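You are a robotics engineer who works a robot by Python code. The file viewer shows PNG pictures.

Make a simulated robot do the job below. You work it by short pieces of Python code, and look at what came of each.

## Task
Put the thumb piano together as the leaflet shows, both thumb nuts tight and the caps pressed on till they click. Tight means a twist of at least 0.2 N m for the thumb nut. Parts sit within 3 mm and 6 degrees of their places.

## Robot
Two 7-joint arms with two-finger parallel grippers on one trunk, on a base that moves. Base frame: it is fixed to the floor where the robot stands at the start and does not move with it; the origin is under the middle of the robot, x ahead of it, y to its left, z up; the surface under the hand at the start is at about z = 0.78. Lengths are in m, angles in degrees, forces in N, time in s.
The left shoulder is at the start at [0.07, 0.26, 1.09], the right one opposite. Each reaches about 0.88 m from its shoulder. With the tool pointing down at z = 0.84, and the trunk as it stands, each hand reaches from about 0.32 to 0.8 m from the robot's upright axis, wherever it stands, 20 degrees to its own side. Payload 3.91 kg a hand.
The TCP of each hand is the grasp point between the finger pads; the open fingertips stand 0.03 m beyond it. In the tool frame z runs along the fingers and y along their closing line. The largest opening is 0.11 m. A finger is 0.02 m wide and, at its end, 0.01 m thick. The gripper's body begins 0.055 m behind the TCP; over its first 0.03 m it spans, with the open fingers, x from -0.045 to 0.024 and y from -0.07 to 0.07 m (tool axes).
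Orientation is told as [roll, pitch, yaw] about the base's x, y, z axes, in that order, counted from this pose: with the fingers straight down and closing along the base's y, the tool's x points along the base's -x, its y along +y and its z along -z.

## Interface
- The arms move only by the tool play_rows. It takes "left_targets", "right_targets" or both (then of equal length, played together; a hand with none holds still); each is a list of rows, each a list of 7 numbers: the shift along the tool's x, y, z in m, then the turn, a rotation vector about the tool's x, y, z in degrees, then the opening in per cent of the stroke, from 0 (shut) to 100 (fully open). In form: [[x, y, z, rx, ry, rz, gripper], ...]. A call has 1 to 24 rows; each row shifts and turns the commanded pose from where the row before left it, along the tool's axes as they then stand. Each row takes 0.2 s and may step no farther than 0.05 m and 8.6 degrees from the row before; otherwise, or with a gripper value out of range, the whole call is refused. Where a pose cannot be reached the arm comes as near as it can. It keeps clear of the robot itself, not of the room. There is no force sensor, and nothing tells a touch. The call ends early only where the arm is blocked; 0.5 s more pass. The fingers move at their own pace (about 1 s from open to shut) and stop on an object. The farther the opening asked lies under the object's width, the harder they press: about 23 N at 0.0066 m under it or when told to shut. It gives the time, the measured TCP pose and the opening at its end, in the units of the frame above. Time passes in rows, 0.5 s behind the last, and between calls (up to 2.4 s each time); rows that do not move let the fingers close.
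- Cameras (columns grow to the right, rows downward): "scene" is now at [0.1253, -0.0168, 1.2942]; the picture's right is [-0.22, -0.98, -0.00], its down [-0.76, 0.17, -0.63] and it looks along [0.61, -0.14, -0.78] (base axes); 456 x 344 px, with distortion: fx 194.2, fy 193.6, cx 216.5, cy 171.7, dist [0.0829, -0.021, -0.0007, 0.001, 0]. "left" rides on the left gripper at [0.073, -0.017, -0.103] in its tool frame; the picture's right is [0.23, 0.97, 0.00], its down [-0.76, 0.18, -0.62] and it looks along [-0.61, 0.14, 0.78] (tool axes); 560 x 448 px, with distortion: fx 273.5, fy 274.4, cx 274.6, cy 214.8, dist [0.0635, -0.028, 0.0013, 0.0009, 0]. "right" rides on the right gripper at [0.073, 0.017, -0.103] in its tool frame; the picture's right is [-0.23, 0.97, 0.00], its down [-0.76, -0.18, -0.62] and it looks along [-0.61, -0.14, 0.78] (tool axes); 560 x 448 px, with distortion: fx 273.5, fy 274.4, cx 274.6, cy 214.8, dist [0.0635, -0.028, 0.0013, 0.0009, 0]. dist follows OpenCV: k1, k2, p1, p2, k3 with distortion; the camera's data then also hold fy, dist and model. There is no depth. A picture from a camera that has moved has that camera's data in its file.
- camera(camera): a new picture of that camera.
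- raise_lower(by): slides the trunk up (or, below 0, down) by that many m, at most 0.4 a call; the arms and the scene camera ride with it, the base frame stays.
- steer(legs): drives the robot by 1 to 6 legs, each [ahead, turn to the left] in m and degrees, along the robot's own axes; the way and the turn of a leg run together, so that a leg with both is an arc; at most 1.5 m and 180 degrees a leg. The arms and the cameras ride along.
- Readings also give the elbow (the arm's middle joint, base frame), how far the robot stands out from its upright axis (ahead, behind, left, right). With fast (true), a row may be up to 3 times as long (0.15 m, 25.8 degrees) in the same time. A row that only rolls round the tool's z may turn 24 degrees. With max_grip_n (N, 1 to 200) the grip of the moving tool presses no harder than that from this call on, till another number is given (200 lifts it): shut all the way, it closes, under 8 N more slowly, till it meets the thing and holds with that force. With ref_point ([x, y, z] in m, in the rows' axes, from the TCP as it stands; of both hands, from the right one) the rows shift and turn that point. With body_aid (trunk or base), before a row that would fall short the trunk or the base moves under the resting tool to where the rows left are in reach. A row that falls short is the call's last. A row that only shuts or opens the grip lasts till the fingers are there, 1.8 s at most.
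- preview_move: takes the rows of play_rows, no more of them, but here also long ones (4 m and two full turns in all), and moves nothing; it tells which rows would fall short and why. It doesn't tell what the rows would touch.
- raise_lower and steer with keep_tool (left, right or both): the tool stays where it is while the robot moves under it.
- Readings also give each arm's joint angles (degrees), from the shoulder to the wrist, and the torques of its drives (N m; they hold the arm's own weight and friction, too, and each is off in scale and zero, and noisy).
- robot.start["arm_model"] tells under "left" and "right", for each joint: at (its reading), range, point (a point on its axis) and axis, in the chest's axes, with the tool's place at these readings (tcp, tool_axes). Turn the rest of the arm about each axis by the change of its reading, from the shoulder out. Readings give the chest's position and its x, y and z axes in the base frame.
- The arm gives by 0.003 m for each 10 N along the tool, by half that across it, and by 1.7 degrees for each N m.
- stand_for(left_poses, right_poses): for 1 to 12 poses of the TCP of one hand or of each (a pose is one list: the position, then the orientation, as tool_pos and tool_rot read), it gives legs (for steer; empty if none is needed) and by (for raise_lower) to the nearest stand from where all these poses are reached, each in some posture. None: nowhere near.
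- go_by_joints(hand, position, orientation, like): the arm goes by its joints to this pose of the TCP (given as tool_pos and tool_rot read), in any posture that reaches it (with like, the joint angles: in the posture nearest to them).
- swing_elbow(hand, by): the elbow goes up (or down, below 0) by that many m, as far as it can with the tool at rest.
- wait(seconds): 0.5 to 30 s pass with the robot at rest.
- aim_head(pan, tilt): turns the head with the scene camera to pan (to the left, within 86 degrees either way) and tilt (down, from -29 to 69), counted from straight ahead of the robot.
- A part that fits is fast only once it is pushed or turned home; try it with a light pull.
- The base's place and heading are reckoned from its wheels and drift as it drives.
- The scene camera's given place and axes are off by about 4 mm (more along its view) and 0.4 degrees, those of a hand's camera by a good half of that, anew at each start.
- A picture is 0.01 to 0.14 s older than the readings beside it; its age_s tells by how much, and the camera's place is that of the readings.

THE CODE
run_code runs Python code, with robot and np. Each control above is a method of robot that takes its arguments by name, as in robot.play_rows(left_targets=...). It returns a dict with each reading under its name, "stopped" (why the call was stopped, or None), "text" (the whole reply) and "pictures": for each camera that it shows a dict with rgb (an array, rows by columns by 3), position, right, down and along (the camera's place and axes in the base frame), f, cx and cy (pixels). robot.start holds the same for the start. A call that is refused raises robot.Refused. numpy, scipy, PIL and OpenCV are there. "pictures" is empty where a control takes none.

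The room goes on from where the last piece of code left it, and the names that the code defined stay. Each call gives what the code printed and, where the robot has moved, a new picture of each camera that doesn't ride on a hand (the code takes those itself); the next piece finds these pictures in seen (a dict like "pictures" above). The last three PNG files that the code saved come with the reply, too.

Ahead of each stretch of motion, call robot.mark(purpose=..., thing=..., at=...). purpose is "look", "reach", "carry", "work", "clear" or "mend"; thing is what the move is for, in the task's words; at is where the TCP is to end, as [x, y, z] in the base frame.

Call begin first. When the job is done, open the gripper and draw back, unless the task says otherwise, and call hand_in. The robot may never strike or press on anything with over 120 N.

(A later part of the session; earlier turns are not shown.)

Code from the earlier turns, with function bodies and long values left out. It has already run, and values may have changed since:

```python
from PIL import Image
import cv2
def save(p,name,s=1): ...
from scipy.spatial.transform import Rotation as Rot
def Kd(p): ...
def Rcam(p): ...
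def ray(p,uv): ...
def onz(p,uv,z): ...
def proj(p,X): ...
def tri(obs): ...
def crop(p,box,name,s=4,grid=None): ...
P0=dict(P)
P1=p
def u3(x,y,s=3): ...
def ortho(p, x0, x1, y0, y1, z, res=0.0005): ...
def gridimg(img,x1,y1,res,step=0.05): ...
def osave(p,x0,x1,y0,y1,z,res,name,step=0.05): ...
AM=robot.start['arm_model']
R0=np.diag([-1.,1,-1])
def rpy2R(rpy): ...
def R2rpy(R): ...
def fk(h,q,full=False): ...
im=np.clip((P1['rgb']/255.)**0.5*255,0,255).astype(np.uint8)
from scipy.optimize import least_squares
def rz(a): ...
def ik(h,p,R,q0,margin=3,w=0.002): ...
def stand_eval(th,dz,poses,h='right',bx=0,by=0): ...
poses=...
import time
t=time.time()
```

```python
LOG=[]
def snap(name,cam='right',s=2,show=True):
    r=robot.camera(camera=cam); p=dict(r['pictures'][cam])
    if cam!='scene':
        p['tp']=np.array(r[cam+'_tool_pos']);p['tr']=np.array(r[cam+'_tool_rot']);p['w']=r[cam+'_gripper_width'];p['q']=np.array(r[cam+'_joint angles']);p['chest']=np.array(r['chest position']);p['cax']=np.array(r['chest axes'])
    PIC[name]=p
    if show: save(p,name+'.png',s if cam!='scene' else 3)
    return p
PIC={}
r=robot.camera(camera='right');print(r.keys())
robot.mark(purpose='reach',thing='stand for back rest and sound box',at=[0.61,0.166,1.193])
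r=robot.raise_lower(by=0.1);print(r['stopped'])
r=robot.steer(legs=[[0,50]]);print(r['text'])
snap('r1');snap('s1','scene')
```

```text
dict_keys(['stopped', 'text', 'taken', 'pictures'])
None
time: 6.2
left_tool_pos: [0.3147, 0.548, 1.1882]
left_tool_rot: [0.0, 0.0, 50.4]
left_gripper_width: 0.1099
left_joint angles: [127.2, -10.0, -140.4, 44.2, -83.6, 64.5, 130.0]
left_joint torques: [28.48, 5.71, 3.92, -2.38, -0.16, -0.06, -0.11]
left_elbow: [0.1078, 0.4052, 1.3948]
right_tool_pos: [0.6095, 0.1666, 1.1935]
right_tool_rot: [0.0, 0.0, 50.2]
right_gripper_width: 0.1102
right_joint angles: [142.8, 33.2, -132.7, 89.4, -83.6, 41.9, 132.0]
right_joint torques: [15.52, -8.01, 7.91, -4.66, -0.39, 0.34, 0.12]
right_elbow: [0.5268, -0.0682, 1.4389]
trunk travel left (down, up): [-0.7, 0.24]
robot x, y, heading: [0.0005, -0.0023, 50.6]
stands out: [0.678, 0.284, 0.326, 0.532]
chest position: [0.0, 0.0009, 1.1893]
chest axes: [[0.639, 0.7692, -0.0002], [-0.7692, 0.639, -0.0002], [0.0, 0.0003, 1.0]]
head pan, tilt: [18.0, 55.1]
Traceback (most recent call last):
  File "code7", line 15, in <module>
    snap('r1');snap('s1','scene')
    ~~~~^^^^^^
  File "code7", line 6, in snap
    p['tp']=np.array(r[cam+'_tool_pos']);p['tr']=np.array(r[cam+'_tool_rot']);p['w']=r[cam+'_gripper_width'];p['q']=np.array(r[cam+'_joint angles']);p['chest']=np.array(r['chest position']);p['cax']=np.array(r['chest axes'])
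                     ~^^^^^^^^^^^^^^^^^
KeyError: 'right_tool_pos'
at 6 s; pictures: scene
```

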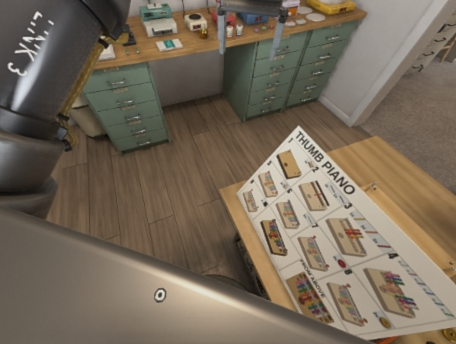

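```python
LAST=r
def snap(name,cam='right',s=2,show=True):
    rr=robot.camera(camera=cam); p=dict(rr['pictures'][cam]); r=LAST
    if cam!='scene':
        p['tp']=np.array(r[cam+'_tool_pos']);p['tr']=np.array(r[cam+'_tool_rot']);p['w']=r[cam+'_gripper_width'];p['q']=np.array(r[cam+'_joint angles']);p['chest']=np.array(r['chest position']);p['cax']=np.array(r['chest axes'])
    PIC[name]=p
    if show: save(p,name+'.png',s if cam!='scene' else 3)
    return p
p=snap('r1');print({k:v for k,v in p.items() if k!='rgb'})
print(robot.camera(camera='right')['text'])
robot.mark(purpose='look',thing='tray and sound box',at=[0.61,0.166,1.193])
LAST=robot.aim_head(pan=-66,tilt=52)
print(LAST['text'])
p=snap('s1','scene')
p=snap('r1b',show=False);print({k:v for k,v in p.items() if k!='rgb'})
```

```text
{'position': array([0.5504, 0.1221, 1.2966]), 'right': array([-0.6032,  0.7976, -0.0018]), 'down': array([0.6229, 0.4724, 0.6234]), 'along': array([ 0.4982,  0.3749, -0.7818]), 'f': 273.5, 'cx': 274.6, 'cy': 214.8, 'fy': 274.4, 'dist': array([ 0.0635, -0.028 ,  0.0013,  0.0009,  0.    ]), 'model': 'radial', 'age_s': 0.028, 'tp': array([0.6095, 0.1666, 1.1935]), 'tr': array([ 0. ,  0. , 50.2]), 'w': 0.1102, 'q': array([ 142.8,   33.2, -132.7,   89.4,  -83.6,   41.9,  132. ]), 'chest': array([0.0000e+00, 9.0000e-04, 1.1893e+00]), 'cax': array([[ 6.390e-01,  7.692e-01, -2.000e-04],
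       [-7.692e-01,  6.390e-01, -2.000e-04],
       [ 0.000e+00,  3.000e-04,  1.000e+00]])}
taken
time: 8.2
left_tool_pos: [0.315, 0.5476, 1.1883]
left_tool_rot: [0.0, 0.0, 50.4]
left_gripper_width: 0.1099
left_joint angles: [127.2, -10.0, -140.4, 44.2, -83.6, 64.5, 130.0]
left_joint torques: [28.69, 5.47, 4.15, -3.03, -0.13, -0.03, -0.2]
left_elbow: [0.1087, 0.4022, 1.3953]
right_tool_pos: [0.6098, 0.1662, 1.1935]
right_tool_rot: [0.0, 0.0, 50.1]
right_gripper_width: 0.1102
right_joint angles: [142.8, 33.2, -132.7, 89.4, -83.6, 41.9, 132.0]
right_joint torques: [15.48, -6.86, 8.35, -4.32, -0.3, 0.24, 0.12]
right_elbow: [0.5268, -0.0682, 1.4389]
trunk travel left (down, up): [-0.7, 0.24]
robot x, y, heading: [0.0005, -0.0023, 50.6]
stands out: [0.678, 0.284, 0.326, 0.533]
chest position: [0.0003, 0.0006, 1.1893]
chest axes: [[0.6392, 0.769, -0.0002], [-0.769, 0.6392, 0.0002], [0.0003, 0.0, 1.0]]
head pan, tilt: [-66.1, 51.9]
{'position': array([0.5507, 0.1217, 1.2965]), 'right': array([-0.603 ,  0.7978, -0.0016]), 'down': array([0.6232, 0.4721, 0.6234]), 'along': array([ 0.4982,  0.3749, -0.7818]), 'f': 273.5, 'cx': 274.6, 'cy': 214.8, 'fy': 274.4, 'dist': array([ 0.0635, -0.028 ,  0.0013,  0.0009,  0.    ]), 'model': 'radial', 'age_s': 0.05, 'tp': array([0.6098, 0.1662, 1.1935]), 'tr': array([ 0. ,  0. , 50.1]), 'w': 0.1102, 'q': array([ 142.8,   33.2, -132.7,   89.4,  -83.6,   41.9,  132. ]), 'chest': array([3.0000e-04, 6.0000e-04, 1.1893e+00]), 'cax': array([[ 6.392e-01,  7.690e-01, -2.000e-04],
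       [-7.690e-01,  6.392e-01,  2.000e-04],
       [ 3.000e-04,  0.000e+00,  1.000e+00]])}
at 8 s; pictures: scene, r1.png, s1.png
```

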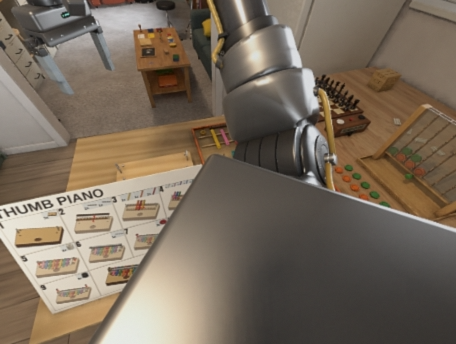

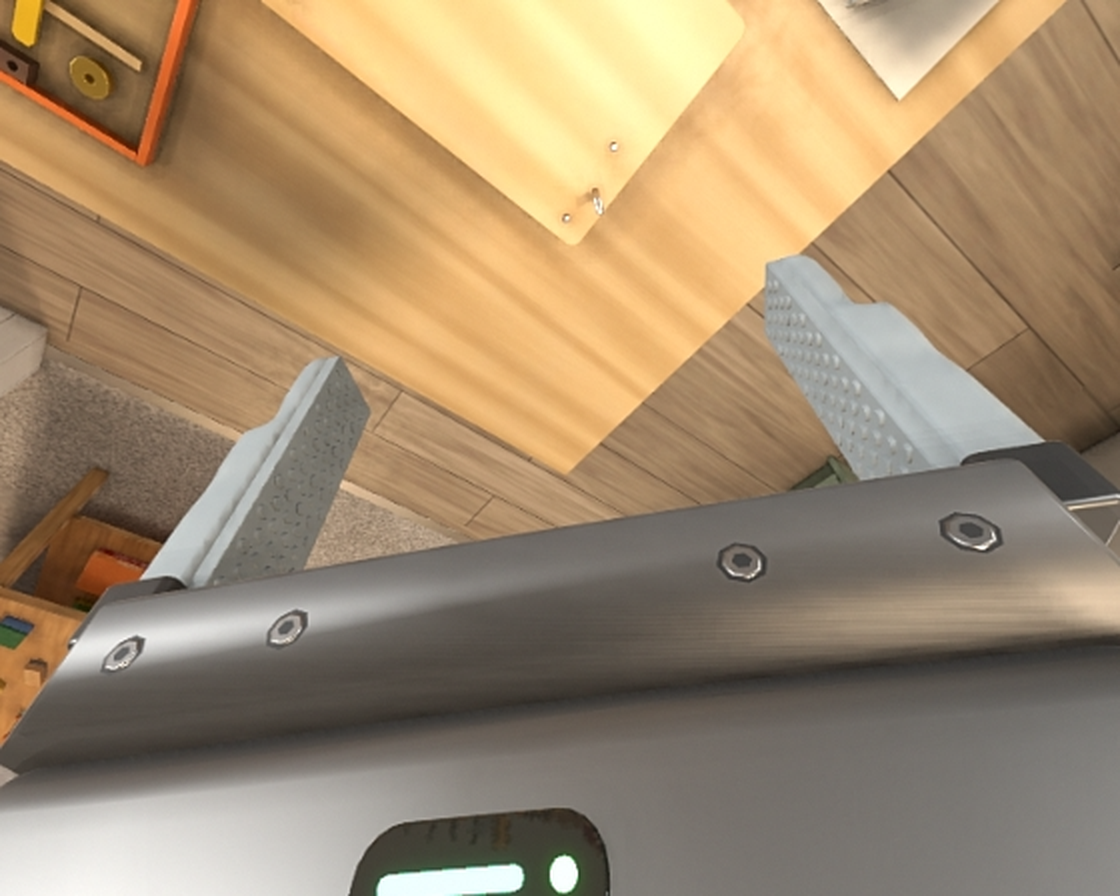

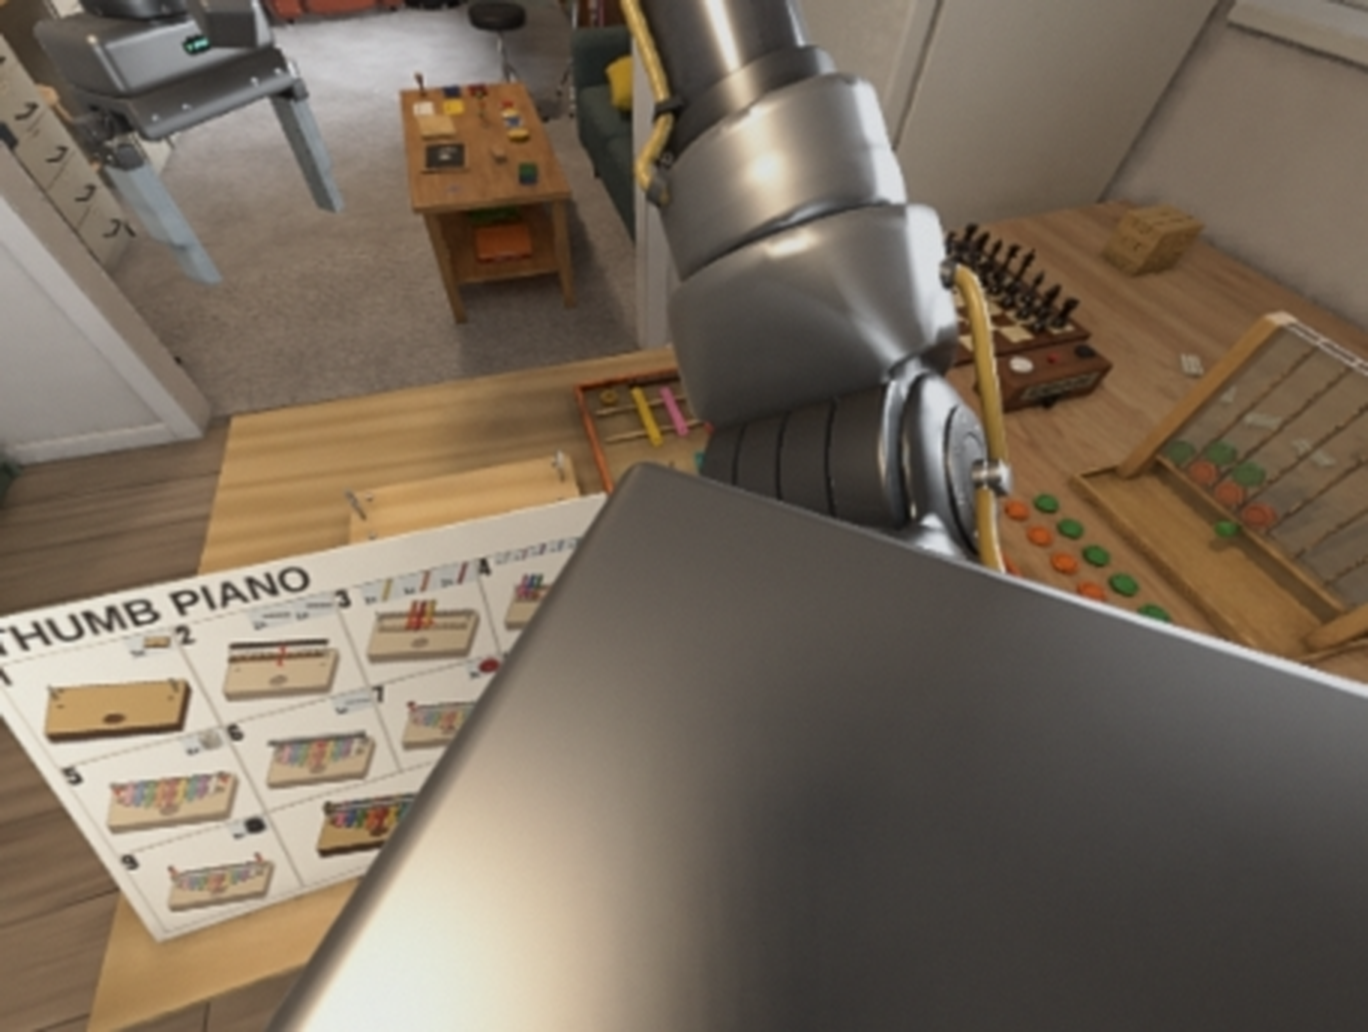

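```python
from scipy.spatial.transform import Slerp
def cur(h='right'):
    return np.array(LAST[h+'_tool_pos']),rpy2R(LAST[h+'_tool_rot'])
def cyaw(h='right'): return LAST[h+'_tool_rot'][2]
GRIP={'right':100.,'left':100.}
YAW={'right':50.1,'left':50.4}   # unwrapped yaw
def unwrap(h):
    y=R2rpy(cur(h)[1])[2]
    return y+360*np.round((YAW[h]-y)/360)
def Rof(yaw,tilt=(0,0)):
    # tilt: rotation vector about base x,y (deg) applied after yaw
    return Rot.from_rotvec(np.radians([tilt[0],tilt[1],0])).as_matrix()@rz(yaw)@R0
def decomp(R,yref):
    z=R[:,2];ax=np.cross([0,0,-1.],z);s=np.linalg.norm(ax)
    tv=ax/s*np.arcsin(min(s,1)) if s>1e-9 else np.zeros(3)
    Ry=Rot.from_rotvec(-tv).as_matrix()@R@R0.T
    y=np.degrees(np.arctan2(Ry[1,0],Ry[0,0]));y+=360*np.round((yref-y)/360)
    return y,np.degrees(tv[:2])
def state(h='right'):
    p,R=cur(h);y,t=decomp(R,YAW[h]);return np.r_[p,y,t,GRIP[h]]
def plan(wps,h='right',v=0.04,w=8.0,blend=0.03,start=None,ease=True):
    # wps: list of [x,y,z,yaw,tx,ty,open%] (None keeps the value before)
    S=[state(h) if start is None else np.array(start,float)]
    for q in wps:
        q=list(q)+[None]*(7-len(q))
        S.append(np.array([S[-1][i] if q[i] is None else q[i] for i in range(7)],float))
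    S=np.array(S)
    def cost(a,b): return max(np.linalg.norm(b[:3]-a[:3])/v,np.linalg.norm(b[3:6]-a[3:6])/w,1e-6)
    pts=[S[0]]
    for i in range(1,len(S)-1):
        la=np.linalg.norm(S[i,:3]-S[i-1,:3]);lb=np.linalg.norm(S[i+1,:3]-S[i,:3])
        fa=min(0.45,blend/max(la,1e-6));fb=min(0.45,blend/max(lb,1e-6))
        A=S[i]+(S[i-1]-S[i])*fa;B=S[i]+(S[i+1]-S[i])*fb
        for t in np.linspace(0,1,9): pts.append((1-t)**2*A+2*t*(1-t)*S[i]+t*t*B)
    pts.append(S[-1]);pts=np.array(pts)
    s=np.r_[0,np.cumsum([cost(a,b) for a,b in zip(pts[:-1],pts[1:])])]
    L=s[-1]
    if ease and L>0.3:
        n=int(np.ceil(L+1.0)); wt=np.ones(n)
        if n>=4: wt[0]=0.55;wt[-1]=0.35;wt[-2]=0.8
        elif n>=2: wt[-1]=0.5
        while wt.sum()<L: wt=np.insert(wt,1,1.)
        ss=np.cumsum(wt)/wt.sum()*L
    else:
        n=max(1,int(np.ceil(L)));ss=np.arange(1,n+1)/n*L
    return np.vstack([S[0],np.array([np.interp(ss,s,pts[:,k]) for k in range(7)]).T])
def torows(T):
    rows=[]
    for a,b in zip(T[:-1],T[1:]):
        Ra=Rof(a[3],a[4:6]);Rb=Rof(b[3],b[4:6])
        rows.append([float(x) for x in np.r_[Ra.T@(b[:3]-a[:3]),Rot.from_matrix(Ra.T@Rb).as_rotvec(degrees=True),np.clip(b[6],0,100)]])
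    return rows
def brief(h='right'):
    r=LAST;print('t',r['time'],'pos',r[h+'_tool_pos'],'rot',r[h+'_tool_rot'],'w',r[h+'_gripper_width'],'q',r[h+'_joint angles'],'elb',r[h+'_elbow'],'chestz',r['chest position'][2],'tq',r[h+'_joint torques'],'STOP' if r['stopped'] else '',r['stopped'] or '')
def play(T,h='right',quiet=False,**kw):
    global LAST
    rows=torows(T);n=len(rows);k=int(np.ceil(n/24));sz=int(np.ceil(n/k))
    for i in range(0,n,sz):
        LAST=robot.play_rows(**{h+'_targets':rows[i:i+sz]},**kw)
        j=min(i+sz,n);GRIP[h]=float(T[j][6]);YAW[h]=float(T[j][3]);LOG.append((h,T[j].copy(),LAST['text']))
        if LAST['stopped']: print(LAST['text']);break
    if not quiet: brief(h)
    return not LAST['stopped']
def go(wps,h='right',v=0.04,w=8.0,blend=0.03,quiet=False,**kw): return play(plan(wps,h,v,w,blend),h,quiet,**kw)
def prev(wps,h='right',v=0.04,w=8.0,blend=0.03):
    rows=torows(plan(wps,h,v,w,blend))
    if len(rows)>24: rows=torows(plan(wps,h,v*len(rows)/20,w*len(rows)/20,blend))
    r=robot.preview_move(**{h+'_targets':rows});print(len(rows),r['text']);return r
r=prev([[0.66,-0.10,1.07,90,0,0],[0.83,-0.32,0.93],[0.835,-0.32,0.815]])
print(r.keys())
r=prev([[0.66,-0.10,1.07,90,0,0],[0.84,-0.32,0.93],[0.84,-0.32,0.815],[0.84,-0.32,0.93],[0.66,0.05,0.93],[0.66,0.05,0.855]])
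```

```text
20 right hand would fall short: row 6, 7, 8, 9, 10, 11, 12, 13, 14, 15, 16 (row 6: joint 3, 5 at its end (1 is at the shoulder); short by 0.03 m and 4.0 degrees; another posture of the arm reaches the last pose; with body_aid the robot looks for a place from which the rows are in reach)
dict_keys(['stopped', 'text', 'right hand would fall short', 'pictures'])
20 right hand would fall short: row 4, 5, 6, 7, 8, 9, 10, 11, 12, 13, 14, 15, 16 (row 4: joint 3, 5 at its end (1 is at the shoulder); short by 0.058 m and 8.0 degrees; another posture of the arm reaches the last pose; with body_aid the robot looks for a place from which the rows are in reach)
at 8 s; pictures: scene
```

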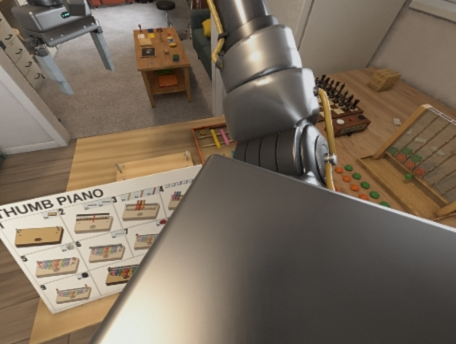

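```python
MOD={h:dict(a=np.array(AM[h]['axis'])/np.linalg.norm(AM[h]['axis'],axis=1,keepdims=True),p=np.array(AM[h]['point']),at=np.array(AM[h]['at']),tcp=np.array(AM[h]['tcp']),Rt=np.array(AM[h]['tool_axes']).T,rng=np.array(AM[h]['range'])) for h in AM}
for h in MOD:
    MOD[h]['K']=[np.array([[0,-a[2],a[1]],[a[2],0,-a[0]],[-a[1],a[0],0]]) for a in MOD[h]['a']]
    MOD[h]['K2']=[k@k for k in MOD[h]['K']]
I3=np.eye(3)
def fk(h,q,full=False):
    m=MOD[h];R=I3;t=np.zeros(3);pts=np.zeros((7,3));axs=np.zeros((7,3));d=np.radians(np.array(q)-m['at']);s=np.sin(d);c=1-np.cos(d)
    for i in range(7):
        p=m['p'][i];pts[i]=R@p+t;axs[i]=R@m['a'][i]
        Ri=I3+s[i]*m['K'][i]+c[i]*m['K2'][i];t=t+R@(p-Ri@p);R=R@Ri
    P_=R@m['tcp']+t;Rt=R@m['Rt']
    return (P_,Rt,pts,axs) if full else (P_,Rt)
def ikd(h,p,R,q0,margin=1.0,it=60,free7=False,center=0.0):
    m=MOD[h];lo=m['rng'][:,0]+margin;hi=m['rng'][:,1]-margin
    if free7: lo=lo.copy();hi=hi.copy();lo[6]=-1e4;hi[6]=1e4
    q=np.clip(np.array(q0,float),lo,hi)
    for k in range(it):
        P_,Rt,pts,axs=fk(h,q,True)
        E=R@Rt.T;ev=cv2.Rodrigues(E)[0].ravel()
        e=np.r_[p-P_,0.3*ev]
        if np.linalg.norm(e)<1e-4: break
        J=np.vstack([np.cross(axs,P_-pts).T,0.3*axs.T]);act=np.ones(7,bool)
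        for _ in range(3):
            Ja=J*act;dq=np.degrees(Ja.T@np.linalg.solve(Ja@Ja.T+1e-4*np.eye(6),e))
            bad=((q<=lo+1e-6)&(dq<0))|((q>=hi-1e-6)&(dq>0))
            if not bad.any(): break
            act&=~bad
        dq*=min(1,12/max(np.abs(dq).max(),1e-9));q=np.clip(q+dq,lo,hi)
    return q,np.linalg.norm(e)*1000
def chestT(dz=0,th=None):
    c=np.array(LAST['chest position'])+[0,0,dz];C=np.array(LAST['chest axes']).T if th is None else rz(th);return c,C
def fmap(z,dz=0,th=None,h='right',xs=np.arange(0.88,0.34,-0.04),ys=np.arange(0.28,-0.5,-0.04)):
    c,C=chestT(dz,th);print('z',z,'dz',dz,'th',th)
    for x in xs:
        s=''
        for y in ys:
            ok=False
            for q0 in ([90,60,-115,70,-68,10,50],[65,120,-120,100,-40,0,50]):
                q,e=ikd(h,C.T@(np.array([x,y,z])-c),C.T@Rof(90),q0,free7=True,it=30)
                if e<0.5: ok=True;break
            s+='#' if ok else '.'
        print('%.2f'%x,s)
t=time.time()
for z in [0.815,0.9,0.98,1.05]: fmap(z)
print(time.time()-t)
```

```text
z 0.815 dz 0 th None
0.88 ........######......
0.84 .....#############..
0.80 ...#################
0.76 .###################
0.72 ####################
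0.68 ####################
0.64 ####################
0.60 ####################
0.56 ####################
0.52 ####################
0.48 ####################
0.44 ########.....#######
0.40 ######........######
0.36 ######.........#####
z 0.9 dz 0 th None
0.88 ........####........
0.84 ....############..#.
0.80 ..##################
0.76 .###################
0.72 ####################
0.68 ####################
0.64 ####################
0.60 ####################
0.56 ####################
0.52 #########..#########
0.48 #######......#######
0.44 ######.........#####
0.40 #####...........####
0.36 ####............####
z 0.98 dz 0 th None
0.88 ...........######...
0.84 .....##############.
0.80 ...#################
0.76 .###################
0.72 ####################
0.68 ####################
0.64 ####################
0.60 ####################
0.56 ####################
0.52 ########....########
0.48 ######........######
0.44 #####..........#.###
0.40 ####............####
0.36 ####.............###
z 1.05 dz 0 th None
0.88 .......##########...
0.84 ......#############.
0.80 ...#################
0.76 ..##################
0.72 ####################
0.68 ####################
0.64 ####################
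0.60 ####################
0.56 ####################
0.52 #########...########
0.48 ######........###...
0.44 #####..............#
0.40 ####............####
0.36 ####.............###
15.161667823791504
at 8 s; pictures: none, as the robot has not moved
```

```python
for wp in ([[0.64,0.05,1.03,75,0,0],[0.68,-0.08,0.98,90],[0.82,-0.32,0.93],[0.835,-0.32,0.815]],
           [[0.68,-0.08,0.98,90,0,0],[0.82,-0.32,0.93],[0.835,-0.32,0.815]],
           [[0.68,-0.06,0.95,90,0,0],[0.82,-0.32,0.91],[0.835,-0.32,0.815]],
           [[0.72,-0.05,1.0,90,0,0],[0.82,-0.32,0.93],[0.84,-0.32,0.815]]):
    prev(wp)
```

```text
20 right hand would fall short: row 9, 10, 11, 12, 13, 14, 15, 16 (row 9: joint 3, 5 at its end (1 is at the shoulder); short by 0.011 m and 1.0 degrees; another posture of the arm reaches the last pose; with body_aid the robot looks for a place from which the rows are in reach)
20 right hand would fall short: row 9, 10, 11, 12, 13, 14, 15, 16 (row 9: joint 3, 5 at its end (1 is at the shoulder); short by 0.04 m and 4.0 degrees; another posture of the arm reaches the last pose; with body_aid the robot looks for a place from which the rows are in reach)
20 right hand would fall short: row 11, 12, 13, 14, 15, 16 (row 11: joint 3, 5 at its end (1 is at the shoulder); short by 0.009 m and 0.0 degrees; another posture of the arm reaches the last pose; with body_aid the robot looks for a place from which the rows are in reach)
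20 right hand would fall short: row 10, 11, 12, 13, 14, 15, 16 (row 10: joint 3, 5 at its end (1 is at the shoulder); short by 0.016 m and 0.0 degrees; another posture of the arm reaches the last pose; with body_aid the robot looks for a place from which the rows are in reach)
at 8 s; pictures: scene
```

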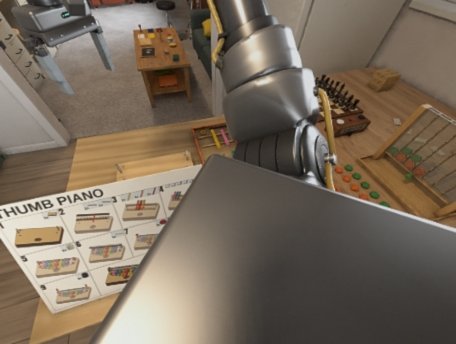

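```python
def follow(T,h='right',q=None,dz=0,th=None,verbose=True):
    c,C=chestT(dz,th);q=np.array(LAST[h+'_joint angles']) if q is None else q;out=[]
    for s in T:
        q,e=ikd(h,C.T@(s[:3]-c),C.T@Rof(s[3],s[4:6]),q,margin=0.5)
        el=fk(h,q,True)[2][3]@C.T+c;out.append((q,e))
        if verbose: print(np.round(s[:4],3),np.round(q).astype(int),round(e,1),np.round(el,2))
    return out
wp=[[0.66,0.04,0.94,80,0,0],[0.72,-0.1,0.90,90],[0.82,-0.32,0.89],[0.835,-0.32,0.815]]
follow(plan(wp));prev(wp)
wp=[[0.62,0.10,0.93,70,0,0],[0.70,-0.1,0.87,90],[0.82,-0.32,0.87],[0.835,-0.32,0.815]]
prev(wp)
wp=[[0.72,0.0,0.93,80,0,0],[0.80,-0.15,0.90,90],[0.83,-0.32,0.89],[0.835,-0.32,0.815]]
prev(wp)
```

```text
[ 0.61   0.166  1.194 50.1  ] [ 143   33 -133   90  -84   42  132] 0.0 [ 0.53 -0.07  1.44]
[ 0.613  0.157  1.175 52.277] [ 142   36 -133   93  -82   40  132] 0.0 [ 0.54 -0.08  1.43]
[ 0.62   0.14   1.141 56.235] [ 141   40 -134   98  -79   35  130] 0.0 [ 0.55 -0.1   1.41]
[ 0.627  0.124  1.108 60.194] [ 139   44 -135  102  -77   31  128] 0.0 [ 0.56 -0.11  1.39]
[ 0.633  0.107  1.074 64.152] [ 138   47 -137  105  -75   27  124] 0.0 [ 0.58 -0.13  1.37]
[ 0.64   0.09   1.041 68.11 ] [ 136   51 -139  107  -72   23  120] 0.0 [ 0.59 -0.14  1.36]
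[ 0.647  0.073  1.007 72.069] [ 133   54 -141  108  -70   19  115] 0.0 [ 0.59 -0.15  1.34]
[6.5300e-01 5.7000e-02 9.7400e-01 7.6027e+01] [ 131   56 -143  108  -67   15  109] 0.0 [ 0.6  -0.16  1.32]
[6.6200e-01 3.5000e-02 9.4400e-01 7.9831e+01] [ 128   59 -145  107  -65   12  102] 0.0 [ 0.6  -0.18  1.3 ]
[6.760e-01 3.000e-03 9.300e-01 8.262e+01] [ 129   64 -146  106  -66   10   93] 0.0 [ 0.6  -0.2   1.28]
[ 6.9000e-01 -3.1000e-02  9.2000e-01  8.5038e+01] [ 130   69 -146  103  -69    8   84] 0.0 [ 0.6  -0.23  1.26]
[ 7.0500e-01 -6.4000e-02  9.1000e-01  8.7456e+01] [ 130   74 -146  100  -71    7   75] 0.0 [ 0.59 -0.26  1.25]
[ 0.719 -0.098  0.902 89.456] [ 131   78 -146   96  -74    6   65] 0.0 [ 0.58 -0.28  1.23]
[ 0.735 -0.133  0.898 90.   ] [ 133   82 -146   91  -76    5   57] 0.1 [ 0.57 -0.3   1.22]
[ 0.751 -0.168  0.897 90.   ] [ 135   85 -146   84  -79    5   48] 0.0 [ 0.57 -0.31  1.21]
[ 0.766 -0.202  0.895 90.   ] [ 136   86 -146   77  -80    5   40] 0.1 [ 0.56 -0.32  1.2 ]
[ 0.782 -0.237  0.894 90.   ] [ 135   87 -146   68  -80    7   31] 0.0 [ 0.56 -0.32  1.2 ]
[ 0.798 -0.272  0.892 90.   ] [ 130   85 -146   59  -78   11   23] 0.0 [ 0.57 -0.31  1.2 ]
[ 0.814 -0.306  0.888 90.   ] [ 121   82 -146   47  -73   20   17] 0.0 [ 0.58 -0.29  1.2 ]
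[ 0.826 -0.32   0.858 90.   ] [ 104   78 -146   41  -62   33   20] 0.0 [ 0.59 -0.27  1.19]
[ 0.832 -0.32   0.828 90.   ] [  93   75 -146   38  -52   39   27] 0.1 [ 0.6  -0.26  1.17]
[ 0.835 -0.32   0.815 90.   ] [  88   74 -145   37  -47   42   30] 0.0 [ 0.6  -0.25  1.16]
21 every row is in reach
22 every row is in reach
20 every row is in reach
at 8 s; pictures: scene
```

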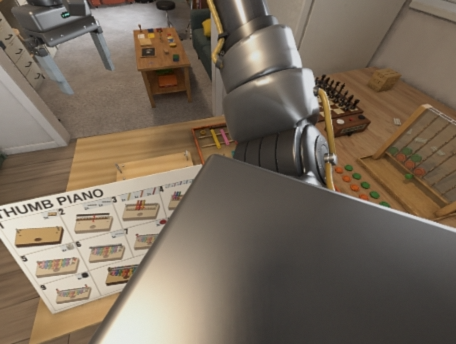

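```python
np.set_printoptions(suppress=True,precision=4,linewidth=160)
robot.mark(purpose='reach',thing='back rest',at=[0.835,-0.33,0.82])
go([[0.65,0.06,0.975,75,0,0]]);snap('A')
go([[0.69,-0.05,0.925,90,0,0]]);snap('B')
```

```text
t 10.3 pos [0.6501, 0.0619, 0.9749] rot [0.3, 0.1, 75.5] w 0.1102 q [125.4, 58.3, -133.5, 107.3, -73.0, 13.6, 108.9] elb [0.6064, -0.167, 1.2991] chestz 1.1889 tq [13.82, -8.9, 9.76, -1.87, -0.42, 0.3, 0.16]  
t 11.8 pos [0.6896, -0.0517, 0.9249] rot [-0.2, 0.0, 89.7] w 0.1102 q [127.8, 74.9, -138.7, 103.9, -76.2, 5.8, 76.3] elb [0.591, -0.2601, 1.246] chestz 1.189 tq [9.95, -12.34, 10.54, -0.89, -0.33, 0.21, 0.2]
at 12 s; pictures: scene, A.png, B.png
```

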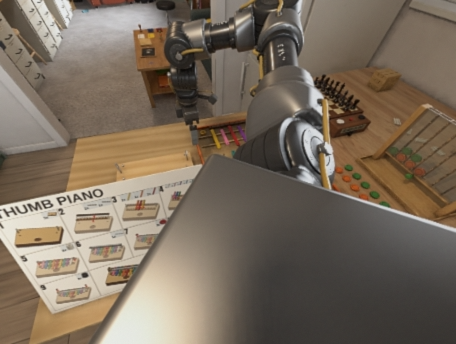

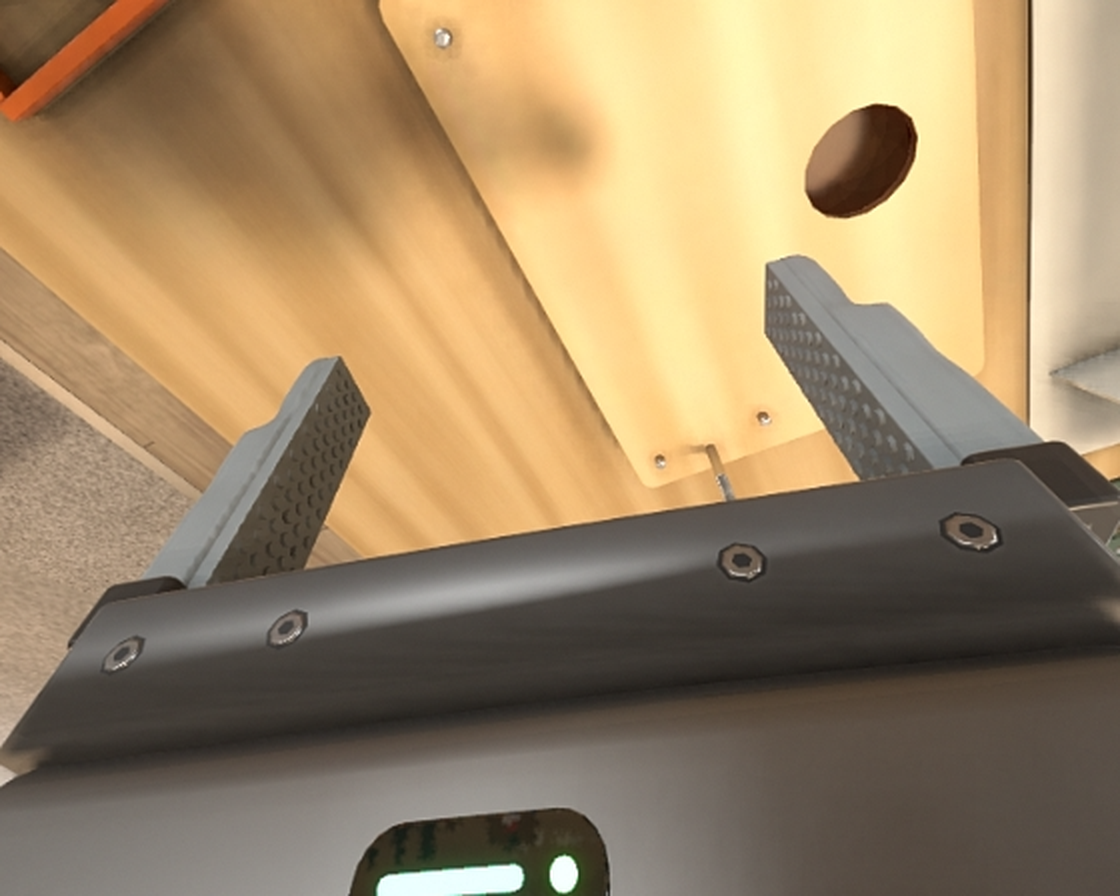

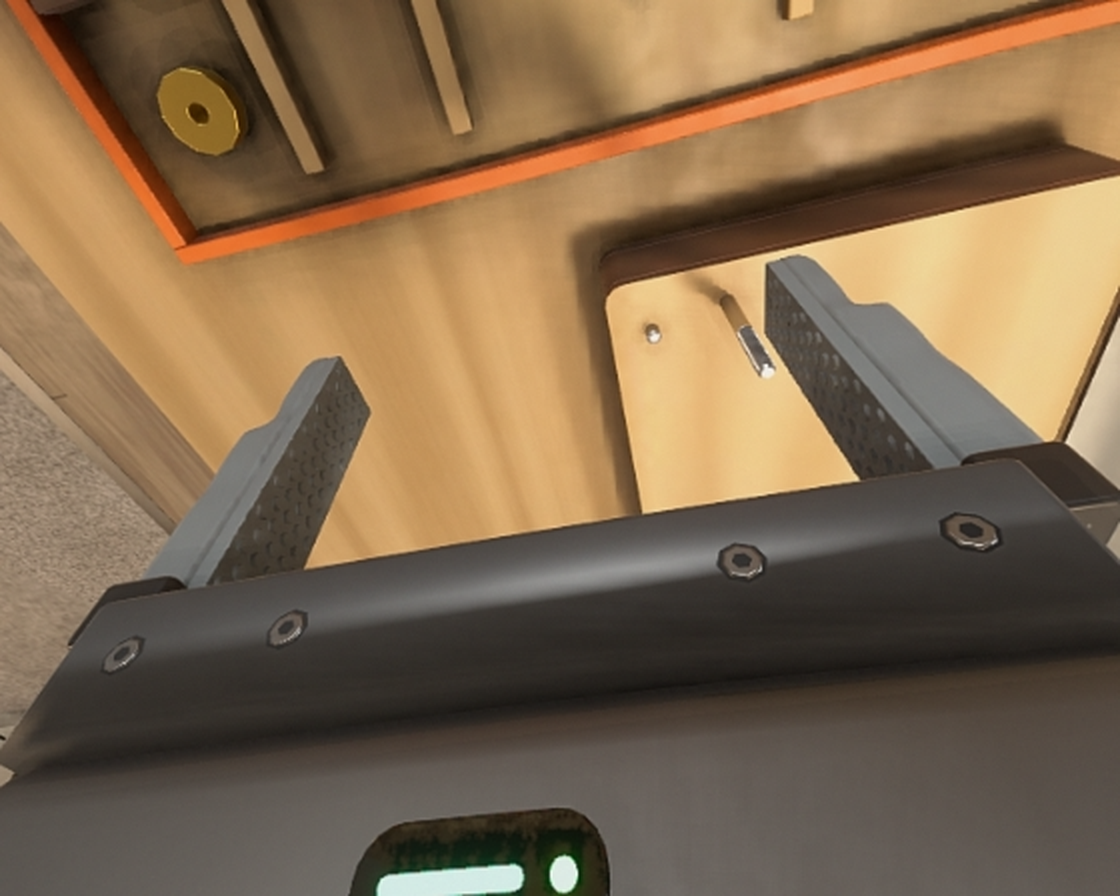

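```python
PIC['r0']=dict(P0['right'],tp=np.array(robot.start['right_tool_pos']),tr=np.array(robot.start['right_tool_rot']),w=0.1102)
ts=[];rs=[]
for n in ['r0','r1','r1b','A','B']:
    p=PIC[n];Rt=rpy2R(p['tr']);t_=Rt.T@(p['position']-p['tp']);Rc=Rt.T@Rcam(p);ts.append(t_);rs.append(Rot.from_matrix(Rc))
    print(n,t_,Rot.from_matrix(Rc).as_rotvec(degrees=True))
HE={'t':np.mean(ts,0),'R':Rot.concatenate(rs).mean().as_matrix()}
HE0=dict(HE)
def toolcam(p=None,he=None):
    he=he or HE;q=dict(p if p is not None else PIC['A']);q['position']=he['t'];q['right'],q['down'],q['along']=he['R'].T;return q
def wcam(p,he=None):
    he=he or HE
    if isinstance(p,str): p=PIC[p]
    q=dict(p);Rt=rpy2R(p['tr']);q['position']=p['tp']+Rt@he['t'];q['right'],q['down'],q['along']=(Rt@he['R']).T;return q
print(proj(toolcam(),[[0.01,0.055,0.03],[-0.01,0.055,0.03],[0.01,-0.055,0.03],[-0.01,-0.055,0.03]]))
def zoom(p,cs,name,r=20,s=10,cols=4,marks=None):
    if isinstance(p,str): p=PIC[p]
    tiles=[]
    for c in cs:
        pp=p
        if len(c)==3: pp=PIC[c[0]];c=c[1:]
        x0=int(round(c[0]))-r;y0=int(round(c[1]))-r
        im=np.array(Image.fromarray(pp['rgb']).crop((x0,y0,x0+2*r,y0+2*r)).resize((2*r*s,2*r*s),Image.BICUBIC))
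        st=5 if r<=25 else (10 if r<=60 else 20)
        for x in range((x0//st+1)*st,x0+2*r,st):
            u=int((x-x0+.5)*s);cv2.line(im,(u,0),(u,8),(0,255,255),1)
            if x%(2*st)==0: cv2.putText(im,str(x),(u-12,20),0,0.4,(0,255,255),1)
        for y in range((y0//st+1)*st,y0+2*r,st):
            v=int((y-y0+.5)*s);cv2.line(im,(0,v),(8,v),(0,255,255),1)
            if y%(2*st)==0: cv2.putText(im,str(y),(10,v+4),0,0.4,(0,255,255),1)
        for m in ([c] if marks is None else marks):
            u=int(round((m[0]-x0+.5)*s));v=int(round((m[1]-y0+.5)*s));cv2.drawMarker(im,(u,v),(255,0,255),cv2.MARKER_CROSS,9,1)
        im[-1]=0;im[:,-1]=0;tiles.append(im)
    while len(tiles)%cols and len(tiles)>cols: tiles.append(np.zeros_like(tiles[0]))
    Image.fromarray(np.vstack([np.hstack(tiles[i:i+cols]) for i in range(0,len(tiles),cols)])).save(name)
zoom('A',[(383,132),(382,167),(169,178),(185,206)],'a.png',r=20,s=8)
zoom('A',[('A',221,19),('A',330,231),('A',382,208.5),('B',326,167),('B',383,186),('B',99,56),('r1',283,109),('r1',307,73)],'b.png',r=16,s=10)
```

```text
r0 [ 0.0738  0.0165 -0.1011] [-27.4945 -34.5357  98.7589]
r1 [ 0.072   0.0169 -0.1031] [-27.3335 -34.6107  98.6842]
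r1b [ 0.072   0.0168 -0.103 ] [-27.3634 -34.5738  98.6106]
A [ 0.0736  0.016  -0.102 ] [-27.356  -34.4667  98.7624]
B [ 0.0737  0.017  -0.1021] [-27.3367 -34.528   98.7948]
[[379.8855 130.8323]
 [379.443  166.3747]
 [174.0327 175.3174]
 [189.3303 203.957 ]]
at 12 s; pictures: a.png, b.png
```

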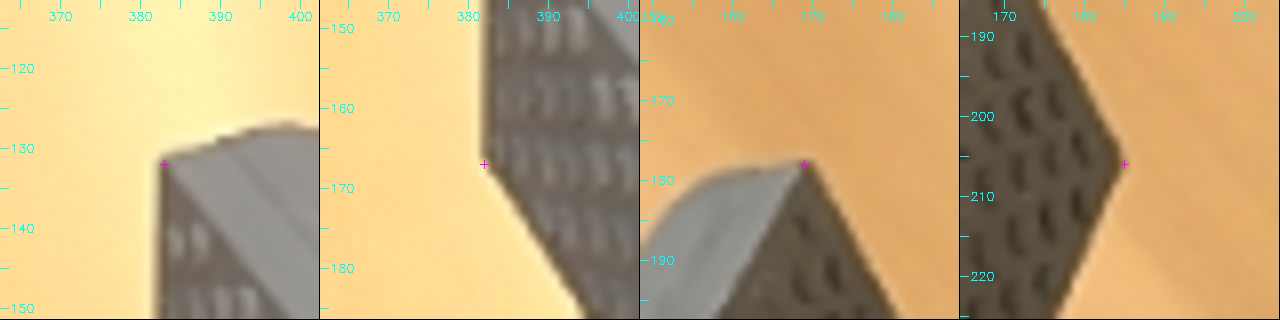

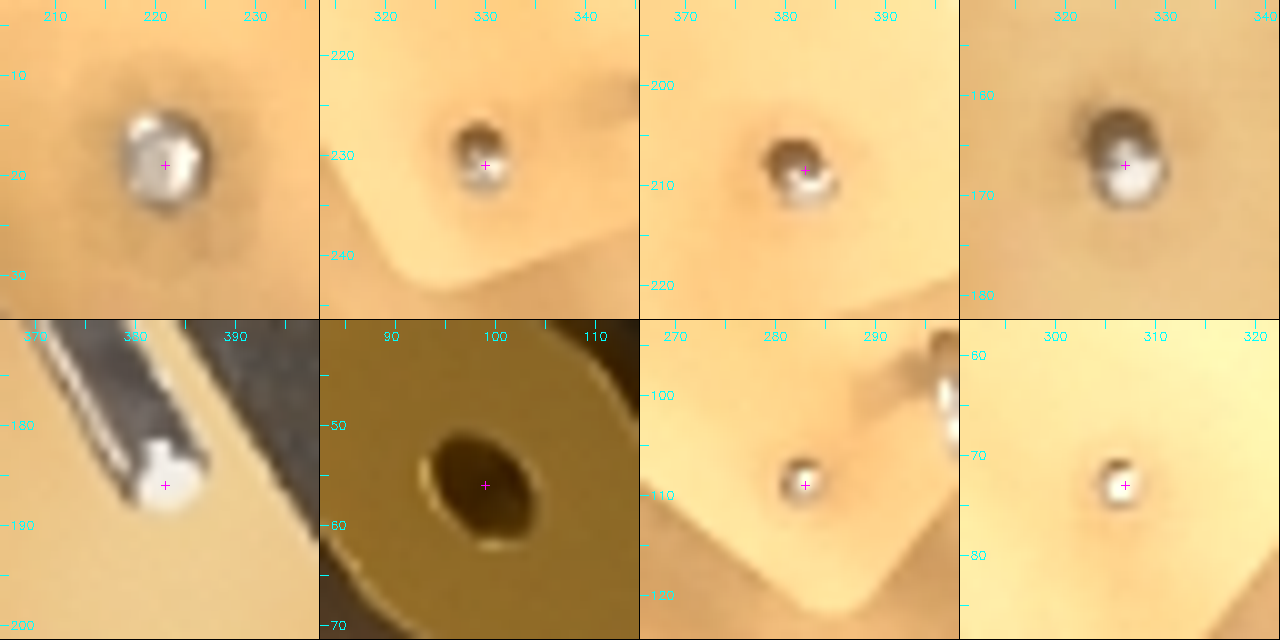

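```python
prev([[0.76,-0.17,0.91,90,0,0],[0.82,-0.32,0.89]])
go([[0.765,-0.19,0.905,90,0,0]]);snap('C')
go([[0.825,-0.325,0.88,90,0,0]]);snap('D')
```

```text
9 every row is in reach
t 13.9 pos [0.7645, -0.1891, 0.9045] rot [0.0, -0.2, 90.1] w 0.1102 q [126.8, 86.0, -134.6, 78.0, -82.6, 4.0, 41.4] elb [0.5683, -0.3139, 1.2011] chestz 1.1881 tq [7.65, -14.14, 10.97, -0.14, -0.23, 0.32, 0.19]  
t 15.6 pos [0.8248, -0.3242, 0.8814] rot [-0.1, 0.1, 89.7] w 0.1102 q [100.3, 78.5, -130.4, 34.1, -73.5, 25.8, 9.3] elb [0.5902, -0.2686, 1.1861] chestz 1.1889 tq [7.3, -5.5, 5.1, -2.93, -0.22, 0.21, 0.09]
at 16 s; pictures: scene, C.png, D.png
```

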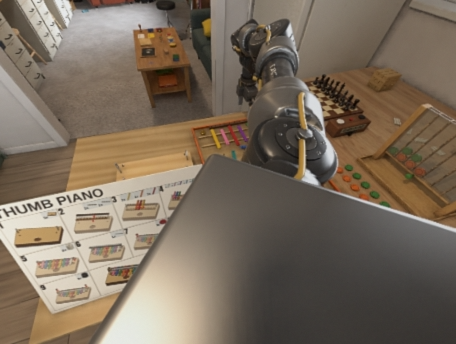

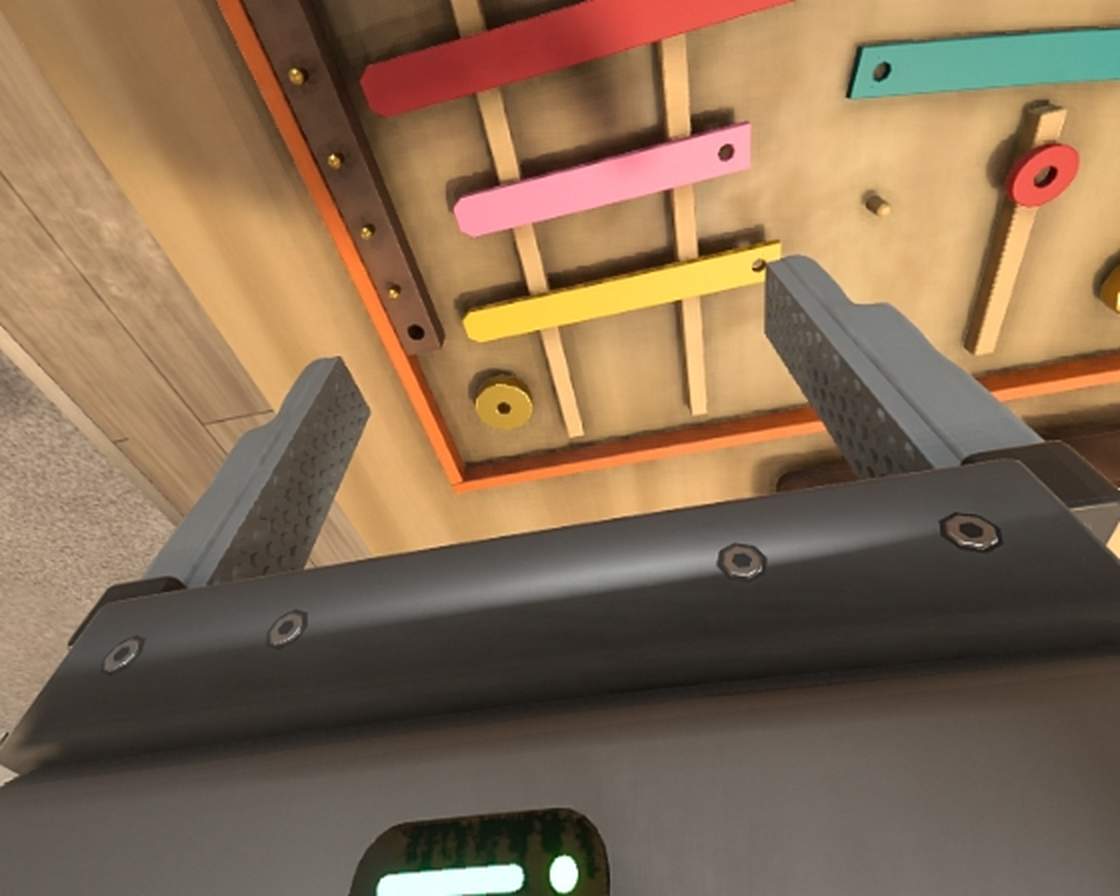

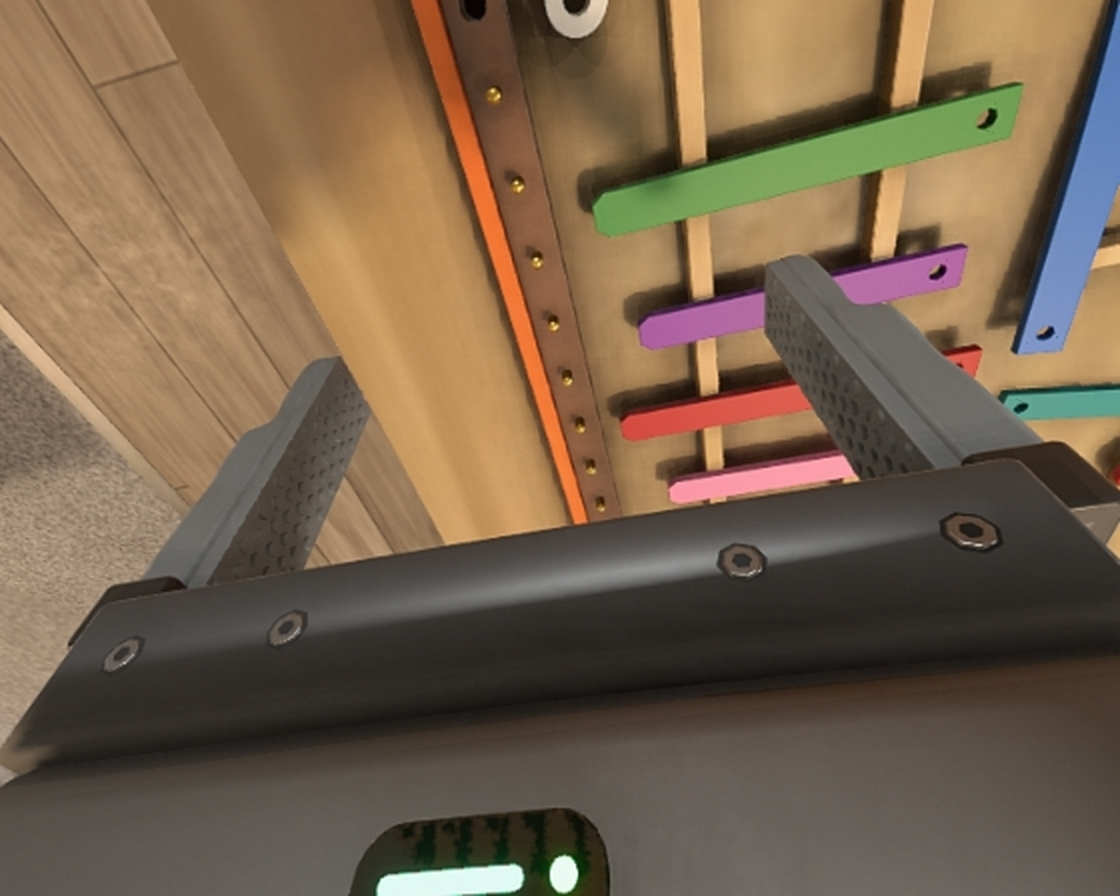

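```python
def h2(x,y): return np.array([(x+.5)/2-.5,(y+.5)/2-.5])
from scipy import ndimage as ndi
def hole(p,c,r=7,s=8,ret=False):
    # centre of the region that differs from the ring colour around c
    if isinstance(p,str): p=PIC[p]
    n=2*r*s+1
    M=np.float32([[1/s,0,c[0]-r],[0,1/s,c[1]-r]])
    im=cv2.warpAffine(p['rgb'].astype(np.float32),M,(n,n),flags=cv2.INTER_CUBIC|cv2.WARP_INVERSE_MAP,borderMode=cv2.BORDER_REPLICATE)
    yy,xx=np.mgrid[:n,:n];d=np.hypot(xx-r*s,yy-r*s)/s
    ring=np.median(im[(d>r-1.2)&(d<r)],0)
    D=np.linalg.norm(im-ring,axis=2);core=np.percentile(D[d<r*0.45],60)
    m=ndi.binary_fill_holes((D>0.5*core)&(d<r));lab,k=ndi.label(m)
    ids=lab[d<1.5];ids=ids[ids>0]
    if len(ids)==0: return None
    m=lab==np.bincount(ids).argmax()
    pts=np.c_[xx[m],yy[m]].astype(np.int32);hull=cv2.convexHull(pts);mm=np.zeros((n,n),np.uint8);cv2.fillConvexPoly(mm,hull,1);m=mm>0
    cc=np.array([xx[m].mean()/s+c[0]-r,yy[m].mean()/s+c[1]-r])
    if ret: return cc,2*2*np.sqrt(np.linalg.eigvalsh(np.cov(np.c_[xx[m],yy[m]].T/s)))
    return cc
OBS=[]
H_=[('C','restL',416,332,6),('r1b','restL',12,65,4),('C','pinkH',726,152,7),('C','yelH',758,265,5),('C','tealH',881,71,8),('D','tealH',1020,407,5),('C','wash1',1045,175,10),('r0','wash1',858,183,5),
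('C','nut2',503,407,6),('B','nut2',198,113,9),('r1b','nut2',89,78,4),('D','greenH',986,118,9),('D','purpH',937,270,7),('D','blueH',1045,333,7),
('r0','greenH',631,360,3),('r0','purpH',688,353,3),('r0','blueH',727,302,3),('r0','redH',741,327,3),('r0','restR',590,486,3)]
zs=[]
for n,f,x,y,r_ in H_:
    c=hole(n,h2(x,y),r_);c=hole(n,c,r_);OBS.append((n,f,c));zs.append((n,*c))
zoom('C',zs,'a.png',r=10,s=10,cols=7)
C_=[('C','trayFL',457,490),('B','trayFL',184,263),('r1b','trayFL',148,165),('A','trayFL',14,121),
('C','railF1',570,437),('C','railF2',583,435),('B','railF1',307,174),('B','railF2',325,171),('r1b','railF1',138,71),('r1b','railF2',143,60),
('C','railN1',694,415),('C','railN2',707,413),('B','railN1',454,135),('B','railN2',472,132),('r0','railN1',950,321),('r0','railN2',948,310),
('C','stick1',975,354),('C','stick2',994,353),('B','stick1',790,20),('B','stick2',813,16),('r0','stick1',980,157),('r0','stick2',978,144)]
zoom('C',[(n,*h2(x,y)) for n,f,x,y in C_],'b.png',r=8,s=14,cols=6)
```

```text
at 16 s; pictures: a.png, b.png
```

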